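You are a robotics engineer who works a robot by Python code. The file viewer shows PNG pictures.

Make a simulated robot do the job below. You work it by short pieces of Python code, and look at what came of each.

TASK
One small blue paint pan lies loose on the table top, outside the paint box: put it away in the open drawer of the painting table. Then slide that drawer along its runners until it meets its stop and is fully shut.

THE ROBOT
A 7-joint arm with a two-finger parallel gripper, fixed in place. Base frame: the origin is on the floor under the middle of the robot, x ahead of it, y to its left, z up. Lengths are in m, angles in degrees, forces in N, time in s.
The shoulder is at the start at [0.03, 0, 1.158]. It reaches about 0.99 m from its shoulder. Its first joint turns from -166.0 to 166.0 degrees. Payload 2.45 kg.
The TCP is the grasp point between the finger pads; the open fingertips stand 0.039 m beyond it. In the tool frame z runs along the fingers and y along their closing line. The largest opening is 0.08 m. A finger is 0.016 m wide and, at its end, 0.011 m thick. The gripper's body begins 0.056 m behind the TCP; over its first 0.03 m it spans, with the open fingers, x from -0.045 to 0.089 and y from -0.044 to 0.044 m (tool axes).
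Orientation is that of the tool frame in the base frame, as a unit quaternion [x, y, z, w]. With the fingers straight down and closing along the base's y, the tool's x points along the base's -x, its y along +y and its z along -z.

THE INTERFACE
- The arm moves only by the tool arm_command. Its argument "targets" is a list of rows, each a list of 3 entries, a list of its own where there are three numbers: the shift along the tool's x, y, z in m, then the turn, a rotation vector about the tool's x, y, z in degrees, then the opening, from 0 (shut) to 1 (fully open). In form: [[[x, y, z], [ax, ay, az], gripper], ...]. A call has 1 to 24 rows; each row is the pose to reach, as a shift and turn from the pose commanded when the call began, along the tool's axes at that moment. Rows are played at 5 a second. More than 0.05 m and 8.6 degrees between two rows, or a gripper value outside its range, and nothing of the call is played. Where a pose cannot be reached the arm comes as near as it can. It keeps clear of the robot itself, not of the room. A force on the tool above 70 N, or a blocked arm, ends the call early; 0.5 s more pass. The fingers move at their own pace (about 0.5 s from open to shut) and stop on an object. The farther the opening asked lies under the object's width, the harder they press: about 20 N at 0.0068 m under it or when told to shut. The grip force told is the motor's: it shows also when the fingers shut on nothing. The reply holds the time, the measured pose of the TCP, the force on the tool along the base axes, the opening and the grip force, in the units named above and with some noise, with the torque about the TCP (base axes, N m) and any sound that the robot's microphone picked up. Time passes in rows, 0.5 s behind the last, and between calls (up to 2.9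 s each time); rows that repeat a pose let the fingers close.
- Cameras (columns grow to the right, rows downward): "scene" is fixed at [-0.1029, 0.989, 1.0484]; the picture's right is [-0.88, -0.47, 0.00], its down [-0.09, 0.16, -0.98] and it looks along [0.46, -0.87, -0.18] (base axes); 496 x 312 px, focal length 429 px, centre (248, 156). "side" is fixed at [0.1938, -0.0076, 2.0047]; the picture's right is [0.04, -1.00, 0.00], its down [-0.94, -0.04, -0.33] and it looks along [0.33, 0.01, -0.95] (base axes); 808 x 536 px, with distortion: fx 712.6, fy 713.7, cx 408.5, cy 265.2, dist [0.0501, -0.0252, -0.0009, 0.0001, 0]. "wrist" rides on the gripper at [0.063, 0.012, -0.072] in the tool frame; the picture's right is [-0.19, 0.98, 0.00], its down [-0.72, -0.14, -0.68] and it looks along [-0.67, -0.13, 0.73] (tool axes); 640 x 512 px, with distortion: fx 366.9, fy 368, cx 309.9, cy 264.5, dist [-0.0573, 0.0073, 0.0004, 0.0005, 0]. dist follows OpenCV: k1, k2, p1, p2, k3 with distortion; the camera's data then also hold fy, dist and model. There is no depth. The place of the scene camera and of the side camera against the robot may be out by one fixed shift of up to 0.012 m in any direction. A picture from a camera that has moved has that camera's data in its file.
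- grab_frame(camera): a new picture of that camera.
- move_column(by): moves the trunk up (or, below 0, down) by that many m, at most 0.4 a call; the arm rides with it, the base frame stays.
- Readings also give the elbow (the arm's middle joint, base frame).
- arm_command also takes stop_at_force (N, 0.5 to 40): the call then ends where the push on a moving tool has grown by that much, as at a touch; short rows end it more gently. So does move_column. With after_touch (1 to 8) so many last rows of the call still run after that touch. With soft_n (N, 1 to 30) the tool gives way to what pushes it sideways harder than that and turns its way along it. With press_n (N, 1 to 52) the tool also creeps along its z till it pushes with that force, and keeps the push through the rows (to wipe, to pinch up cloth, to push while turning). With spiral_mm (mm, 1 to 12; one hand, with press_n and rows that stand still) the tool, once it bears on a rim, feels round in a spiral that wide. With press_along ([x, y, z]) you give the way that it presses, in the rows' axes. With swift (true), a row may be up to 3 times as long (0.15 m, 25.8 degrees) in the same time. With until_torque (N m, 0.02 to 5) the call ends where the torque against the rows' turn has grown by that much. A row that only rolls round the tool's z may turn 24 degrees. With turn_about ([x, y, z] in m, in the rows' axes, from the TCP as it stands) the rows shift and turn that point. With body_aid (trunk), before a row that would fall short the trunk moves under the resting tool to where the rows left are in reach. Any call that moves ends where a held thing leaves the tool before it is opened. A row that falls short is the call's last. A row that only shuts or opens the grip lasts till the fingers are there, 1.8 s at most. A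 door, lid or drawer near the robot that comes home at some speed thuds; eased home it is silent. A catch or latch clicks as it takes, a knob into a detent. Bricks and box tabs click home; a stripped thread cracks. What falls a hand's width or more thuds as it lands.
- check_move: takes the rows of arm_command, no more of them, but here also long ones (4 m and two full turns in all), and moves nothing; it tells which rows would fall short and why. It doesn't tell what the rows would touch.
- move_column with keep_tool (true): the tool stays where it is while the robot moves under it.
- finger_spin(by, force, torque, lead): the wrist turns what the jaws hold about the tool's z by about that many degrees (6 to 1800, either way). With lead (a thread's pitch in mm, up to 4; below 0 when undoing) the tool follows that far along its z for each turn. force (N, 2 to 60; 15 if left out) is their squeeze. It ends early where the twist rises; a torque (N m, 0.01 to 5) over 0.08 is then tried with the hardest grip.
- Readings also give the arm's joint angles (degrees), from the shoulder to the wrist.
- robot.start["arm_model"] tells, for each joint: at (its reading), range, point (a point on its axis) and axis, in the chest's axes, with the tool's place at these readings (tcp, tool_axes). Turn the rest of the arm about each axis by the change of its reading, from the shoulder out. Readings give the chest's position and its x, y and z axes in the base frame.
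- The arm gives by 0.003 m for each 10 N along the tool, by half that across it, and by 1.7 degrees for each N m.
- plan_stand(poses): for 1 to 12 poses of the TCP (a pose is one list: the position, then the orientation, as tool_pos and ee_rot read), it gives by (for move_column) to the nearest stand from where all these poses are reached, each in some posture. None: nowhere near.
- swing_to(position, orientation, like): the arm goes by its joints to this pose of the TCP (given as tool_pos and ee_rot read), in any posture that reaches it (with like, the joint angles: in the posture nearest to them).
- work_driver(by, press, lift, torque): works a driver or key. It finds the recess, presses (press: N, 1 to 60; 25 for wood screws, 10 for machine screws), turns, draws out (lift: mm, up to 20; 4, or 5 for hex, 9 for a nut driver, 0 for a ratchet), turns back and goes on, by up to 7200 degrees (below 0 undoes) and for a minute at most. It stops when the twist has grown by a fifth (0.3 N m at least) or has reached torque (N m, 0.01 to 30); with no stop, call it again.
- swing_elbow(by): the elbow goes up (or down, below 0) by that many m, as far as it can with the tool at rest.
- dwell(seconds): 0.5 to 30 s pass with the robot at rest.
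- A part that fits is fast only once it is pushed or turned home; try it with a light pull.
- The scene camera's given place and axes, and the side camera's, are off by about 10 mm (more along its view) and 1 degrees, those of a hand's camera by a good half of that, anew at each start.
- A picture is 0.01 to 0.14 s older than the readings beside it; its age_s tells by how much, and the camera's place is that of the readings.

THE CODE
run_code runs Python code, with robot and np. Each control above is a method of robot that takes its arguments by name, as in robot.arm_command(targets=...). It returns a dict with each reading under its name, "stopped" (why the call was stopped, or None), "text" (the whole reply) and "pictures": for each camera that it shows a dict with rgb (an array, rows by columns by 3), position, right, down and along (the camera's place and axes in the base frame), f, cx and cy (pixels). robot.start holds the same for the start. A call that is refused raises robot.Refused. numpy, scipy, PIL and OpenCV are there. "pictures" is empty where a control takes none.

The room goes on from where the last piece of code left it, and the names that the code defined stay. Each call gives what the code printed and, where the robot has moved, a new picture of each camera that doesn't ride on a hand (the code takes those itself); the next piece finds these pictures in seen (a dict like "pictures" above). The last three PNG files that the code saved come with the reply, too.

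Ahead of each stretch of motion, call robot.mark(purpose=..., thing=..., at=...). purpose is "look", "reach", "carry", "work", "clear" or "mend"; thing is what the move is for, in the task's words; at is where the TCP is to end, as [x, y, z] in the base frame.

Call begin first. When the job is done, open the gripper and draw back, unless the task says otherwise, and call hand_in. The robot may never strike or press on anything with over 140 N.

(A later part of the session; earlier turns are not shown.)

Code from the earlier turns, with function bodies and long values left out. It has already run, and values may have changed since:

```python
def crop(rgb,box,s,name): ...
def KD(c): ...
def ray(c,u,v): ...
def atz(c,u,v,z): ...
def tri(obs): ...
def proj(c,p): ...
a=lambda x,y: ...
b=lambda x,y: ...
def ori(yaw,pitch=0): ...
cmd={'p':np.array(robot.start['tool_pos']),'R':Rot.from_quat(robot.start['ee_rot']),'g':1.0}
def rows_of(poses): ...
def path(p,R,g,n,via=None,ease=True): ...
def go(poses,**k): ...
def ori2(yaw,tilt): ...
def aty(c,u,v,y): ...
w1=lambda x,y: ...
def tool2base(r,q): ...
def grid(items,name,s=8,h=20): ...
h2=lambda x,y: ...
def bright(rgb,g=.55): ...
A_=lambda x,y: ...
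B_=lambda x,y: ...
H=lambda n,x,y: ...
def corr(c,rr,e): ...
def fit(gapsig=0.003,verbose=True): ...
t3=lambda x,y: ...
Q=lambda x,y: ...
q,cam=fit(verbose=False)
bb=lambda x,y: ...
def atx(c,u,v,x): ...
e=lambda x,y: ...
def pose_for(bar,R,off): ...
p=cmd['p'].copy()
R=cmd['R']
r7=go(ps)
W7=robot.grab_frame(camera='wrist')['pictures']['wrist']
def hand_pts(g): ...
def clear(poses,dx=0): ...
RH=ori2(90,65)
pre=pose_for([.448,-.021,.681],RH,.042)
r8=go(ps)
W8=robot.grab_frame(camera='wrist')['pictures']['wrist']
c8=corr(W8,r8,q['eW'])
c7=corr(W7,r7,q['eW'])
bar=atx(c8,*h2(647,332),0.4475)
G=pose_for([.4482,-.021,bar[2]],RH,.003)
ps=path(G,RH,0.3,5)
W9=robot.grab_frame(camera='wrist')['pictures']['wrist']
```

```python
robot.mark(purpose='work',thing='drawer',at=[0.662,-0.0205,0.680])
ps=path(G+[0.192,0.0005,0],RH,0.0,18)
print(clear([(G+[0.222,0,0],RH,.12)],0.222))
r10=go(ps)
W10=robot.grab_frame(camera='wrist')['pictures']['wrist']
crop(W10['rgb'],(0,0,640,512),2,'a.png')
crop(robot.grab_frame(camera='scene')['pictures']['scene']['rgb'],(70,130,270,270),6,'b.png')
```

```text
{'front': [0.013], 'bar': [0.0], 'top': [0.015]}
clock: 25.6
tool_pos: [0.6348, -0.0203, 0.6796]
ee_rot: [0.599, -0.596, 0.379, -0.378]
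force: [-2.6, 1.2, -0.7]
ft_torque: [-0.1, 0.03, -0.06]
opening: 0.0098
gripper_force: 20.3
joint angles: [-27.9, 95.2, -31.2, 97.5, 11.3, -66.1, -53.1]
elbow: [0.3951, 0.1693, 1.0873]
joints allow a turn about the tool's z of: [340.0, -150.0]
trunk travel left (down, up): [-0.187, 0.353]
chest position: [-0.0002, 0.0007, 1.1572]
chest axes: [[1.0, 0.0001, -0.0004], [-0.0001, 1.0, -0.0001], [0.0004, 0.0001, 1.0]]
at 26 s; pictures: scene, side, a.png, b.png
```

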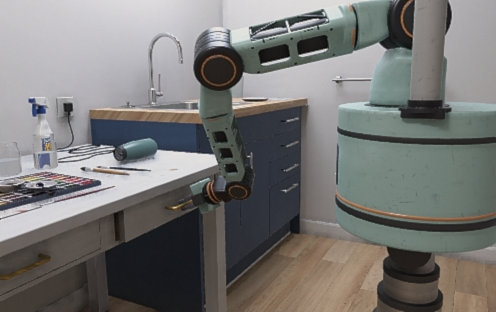

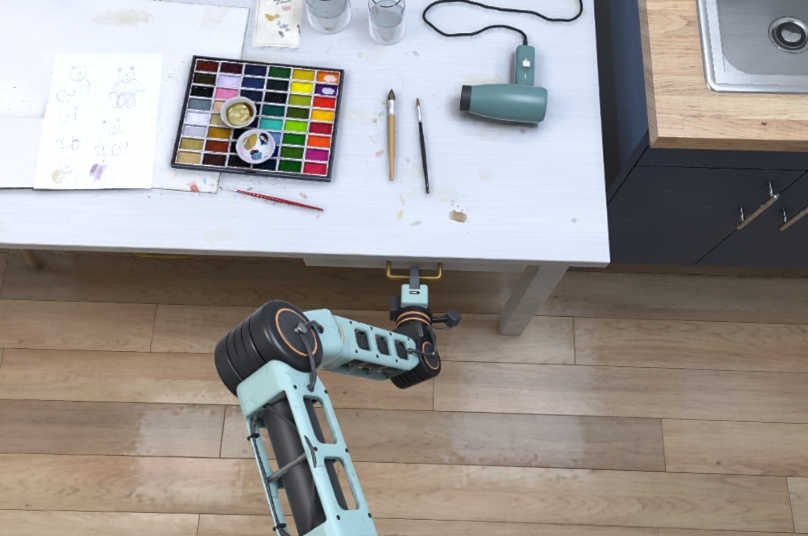

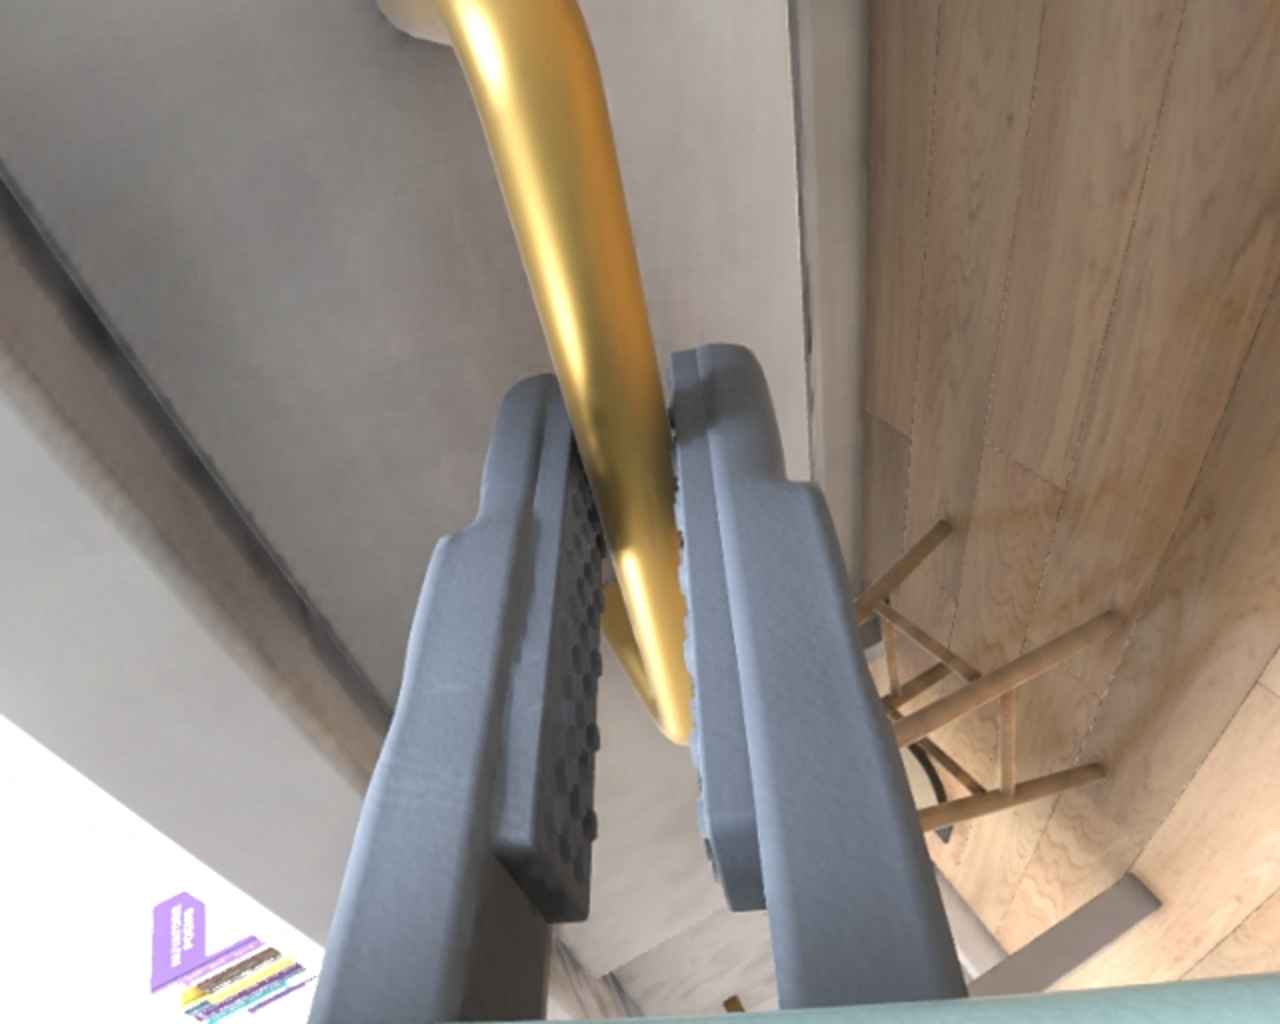

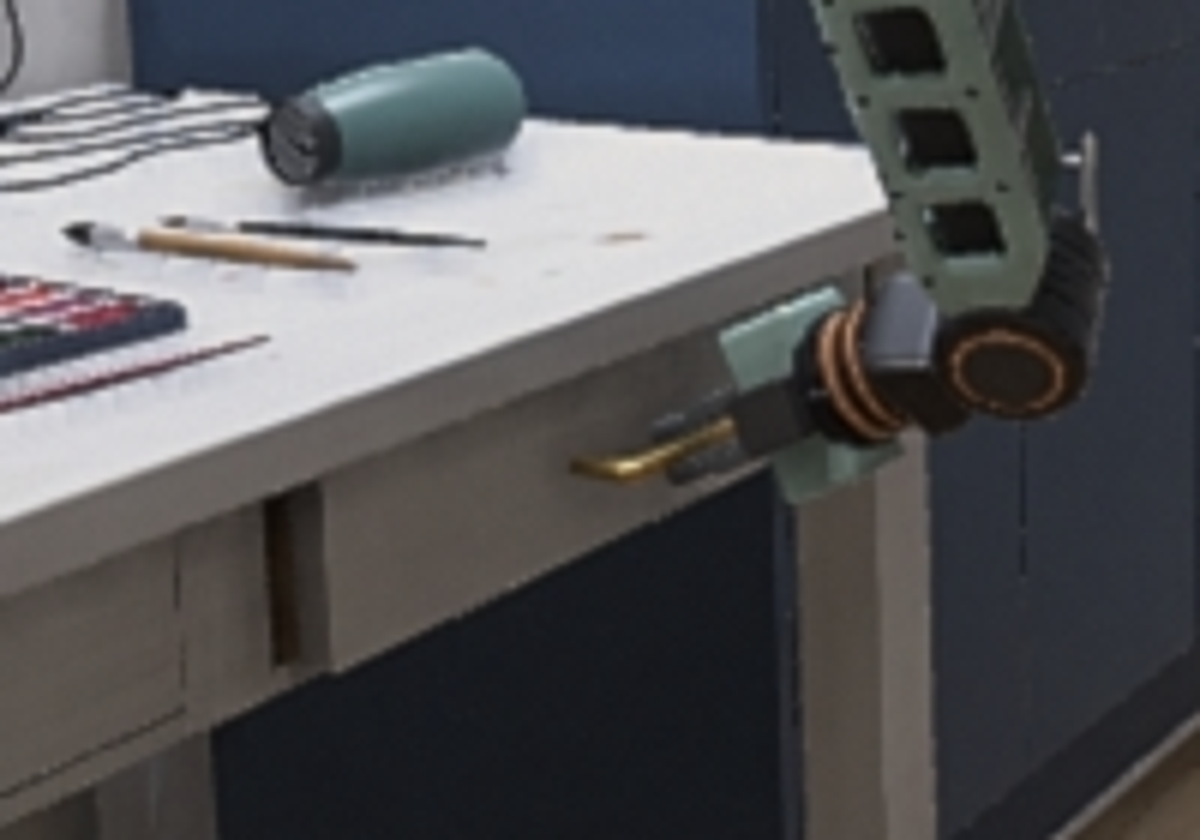

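```python
robot.mark(purpose='work',thing='drawer',at=[0.666,-0.0205,0.680])
r11=go(path(G+[0.234,0.0008,0],RH,0.0,10,ease=False),stop_at_force=12)
W11=robot.grab_frame(camera='wrist')['pictures']['wrist']
crop(W11['rgb'],(0,0,640,512),2,'a.png')
crop(bright(robot.grab_frame(camera='scene')['pictures']['scene']['rgb'],.75),(70,130,270,270),6,'b.png')
```

```text
clock: 28.1
tool_pos: [0.6651, -0.0209, 0.6801]
ee_rot: [0.599, -0.596, 0.379, -0.378]
force: [-2.4, 1.8, 0.3]
ft_torque: [-0.12, 0.12, -0.01]
opening: 0.0098
gripper_force: 19.7
joint angles: [-26.5, 95.3, -32.0, 92.6, 10.2, -61.9, -53.3]
elbow: [0.398, 0.1609, 1.0876]
joints allow a turn about the tool's z of: [340.0, -150.0]
trunk travel left (down, up): [-0.187, 0.353]
chest position: [-0.0002, 0.0007, 1.1573]
chest axes: [[1.0, 0.0, -0.0003], [0.0, 1.0, -0.0001], [0.0003, 0.0001, 1.0]]
heard: thud
stopped in row 10: the force on the tool changed by as much as was asked; the commanded pose now lies on the row's line, as far along as the tool got
at 28 s; pictures: scene, side, a.png, b.png
```

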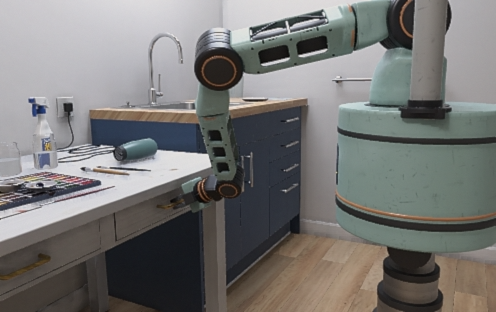

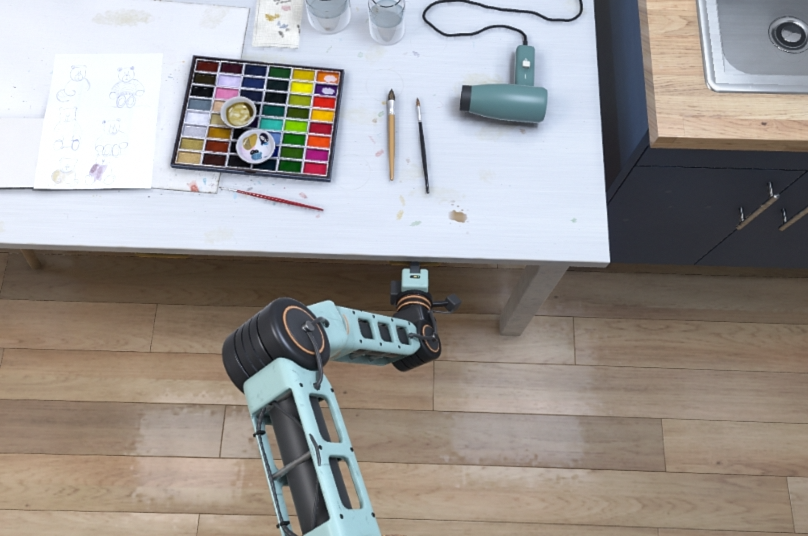

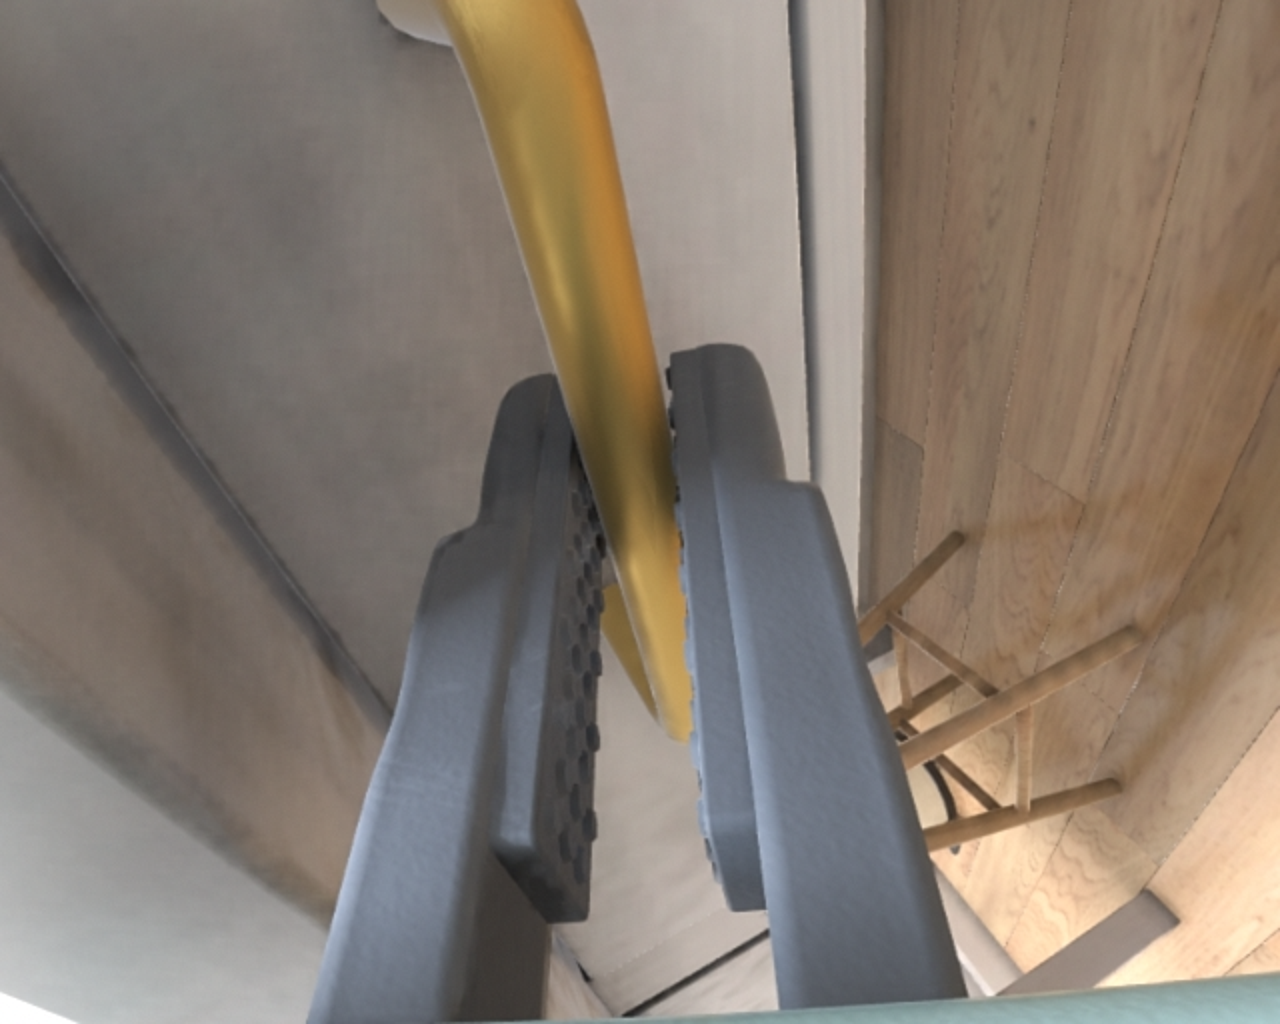

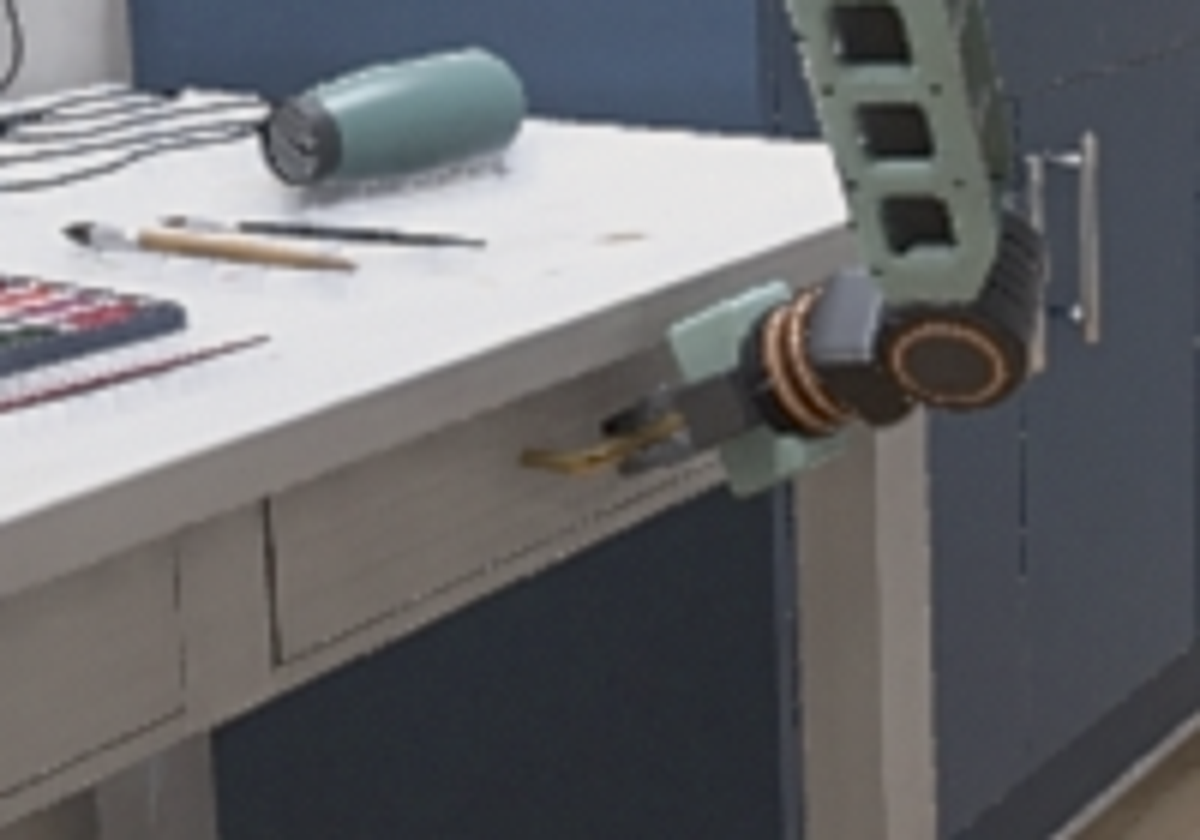

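```python
cmd.update(R=RH,g=0.0)
p=cmd['p'].copy();zt=RH.apply([0,0,1])
ps=[(p,RH,0.28)]+[(p-zt*d,RH,g) for d,g in ((.006,.28),(.02,.28),(.042,.28),(.07,.45),(.1,.75),(.125,1),(.138,1))]
print(clear(ps,0.22));print(robot.check_move(targets=rows_of(ps))['text'])
robot.mark(purpose='clear',thing='drawer',at=list(map(float,ps[-1][0])))
r12=go(ps)
W12=robot.grab_frame(camera='wrist')['pictures']['wrist']
crop(W12['rgb'],(0,0,640,512),2,'a.png')
crop(bright(robot.grab_frame(camera='scene')['pictures']['scene']['rgb'],.75),(0,140,260,300),5,'b.png')
crop(bright(robot.grab_frame(camera='side')['pictures']['side']['rgb'],.75),(130,220,530,300),4,'c.png')
```

```text
{'front': [0.007, 0.012, 0.025, 0.045, 0.063, 0.081, 0.097, 0.11], 'bar': [0.003, 0.003, 0.005, 0.02, 0.044, 0.069, 0.089, 0.101], 'top': [0.009, 0.009, 0.009, 0.014, 0.015, 0.03, 0.042, 0.054]}
every row is in reach
clock: 30.7
tool_pos: [0.5406, -0.0211, 0.7392]
ee_rot: [0.597, -0.596, 0.379, -0.381]
force: [-0.5, 0.4, 0.5]
ft_torque: [-0.03, 0.0, 0.03]
opening: 0.0799
gripper_force: 0.1
joint angles: [-32.3, 89.2, -29.8, 118.9, 11.9, -80.1, -50.8]
elbow: [0.3844, 0.2004, 1.1295]
joints allow a turn about the tool's z of: [350.0, -160.0]
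trunk travel left (down, up): [-0.187, 0.353]
chest position: [-0.0002, 0.0007, 1.1573]
chest axes: [[1.0, 0.0001, -0.0004], [-0.0001, 1.0, -0.0001], [0.0004, 0.0001, 1.0]]
at 31 s; pictures: scene, side, a.png, b.png, c.png
```

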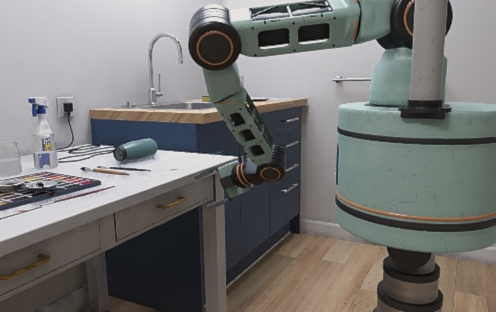

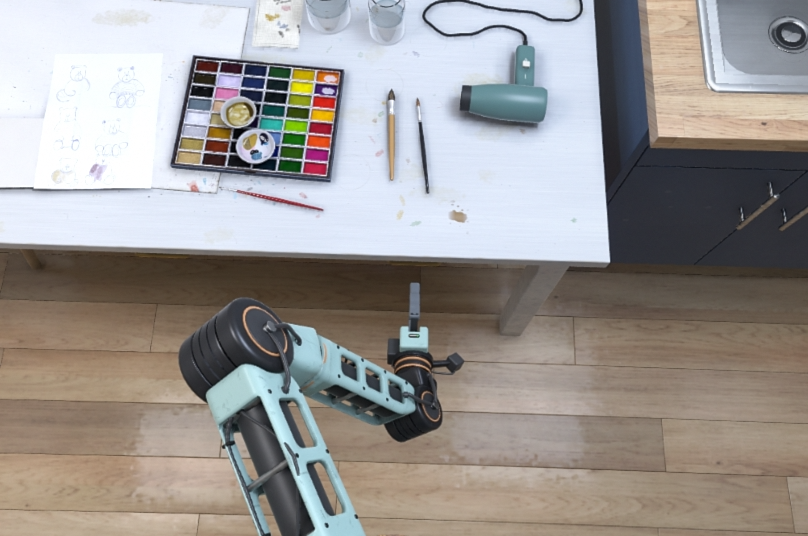

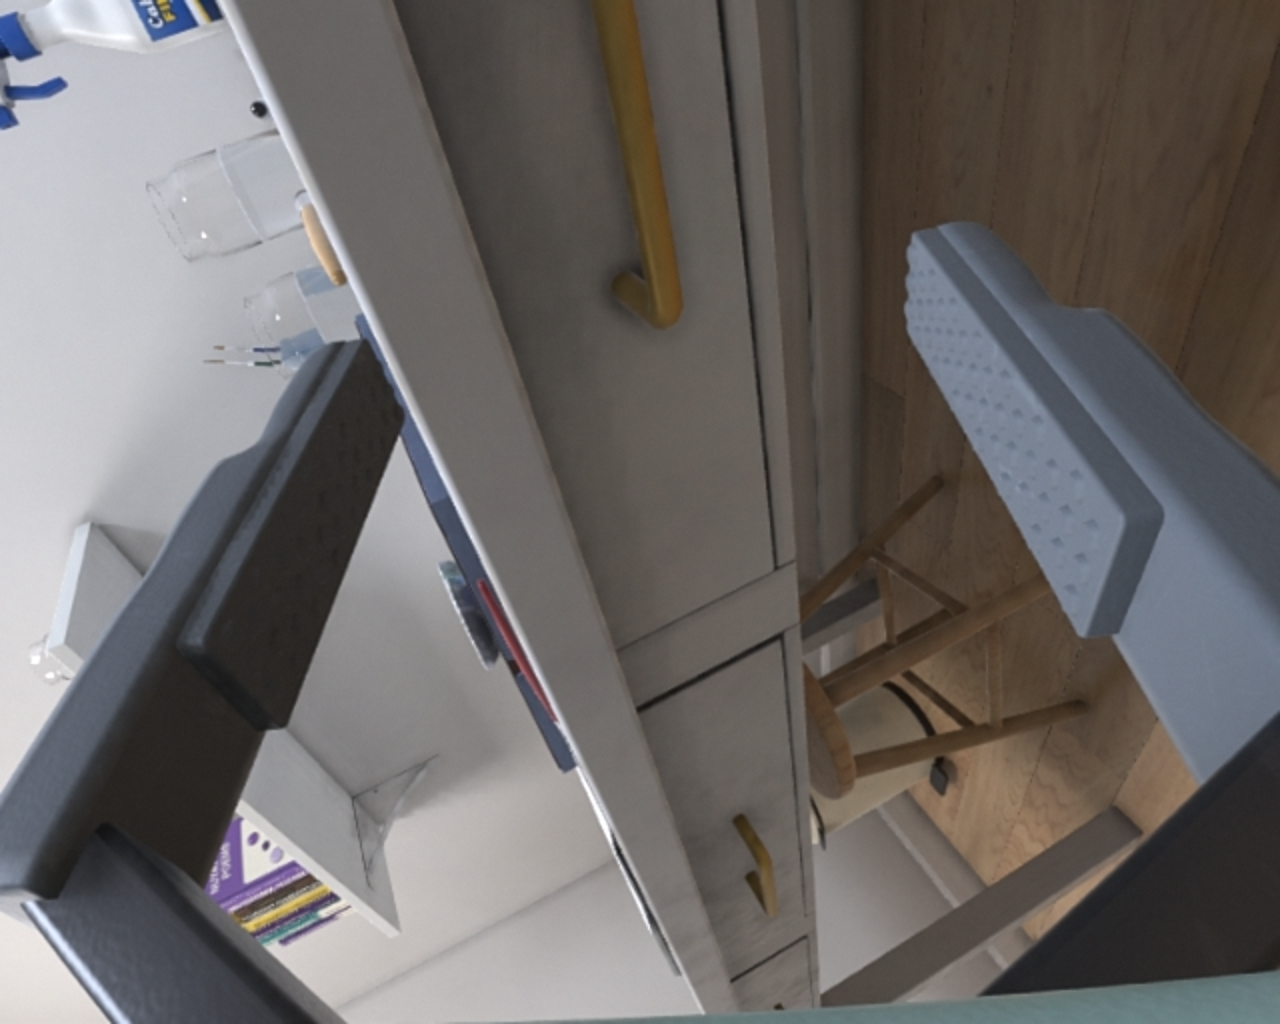

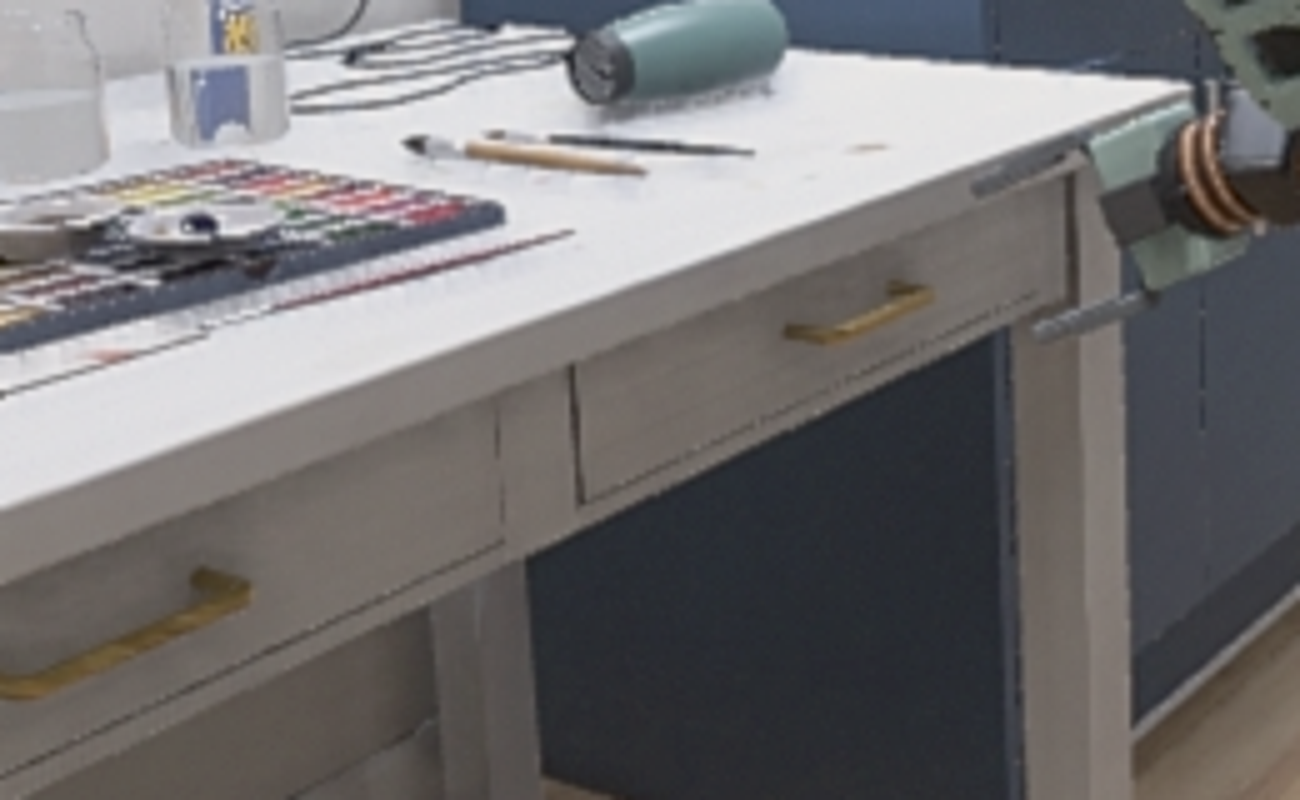

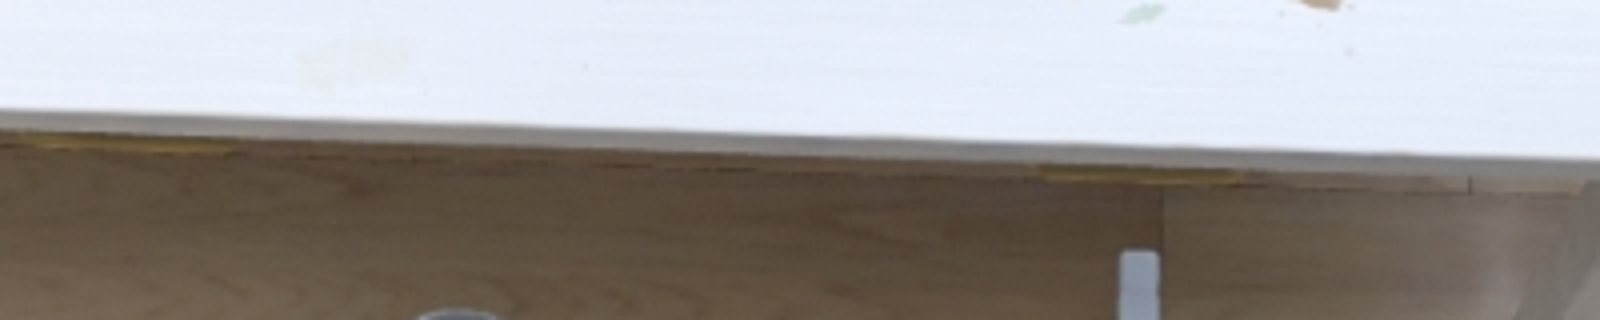

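Request:
hand_in()

```text
Handed in.
```

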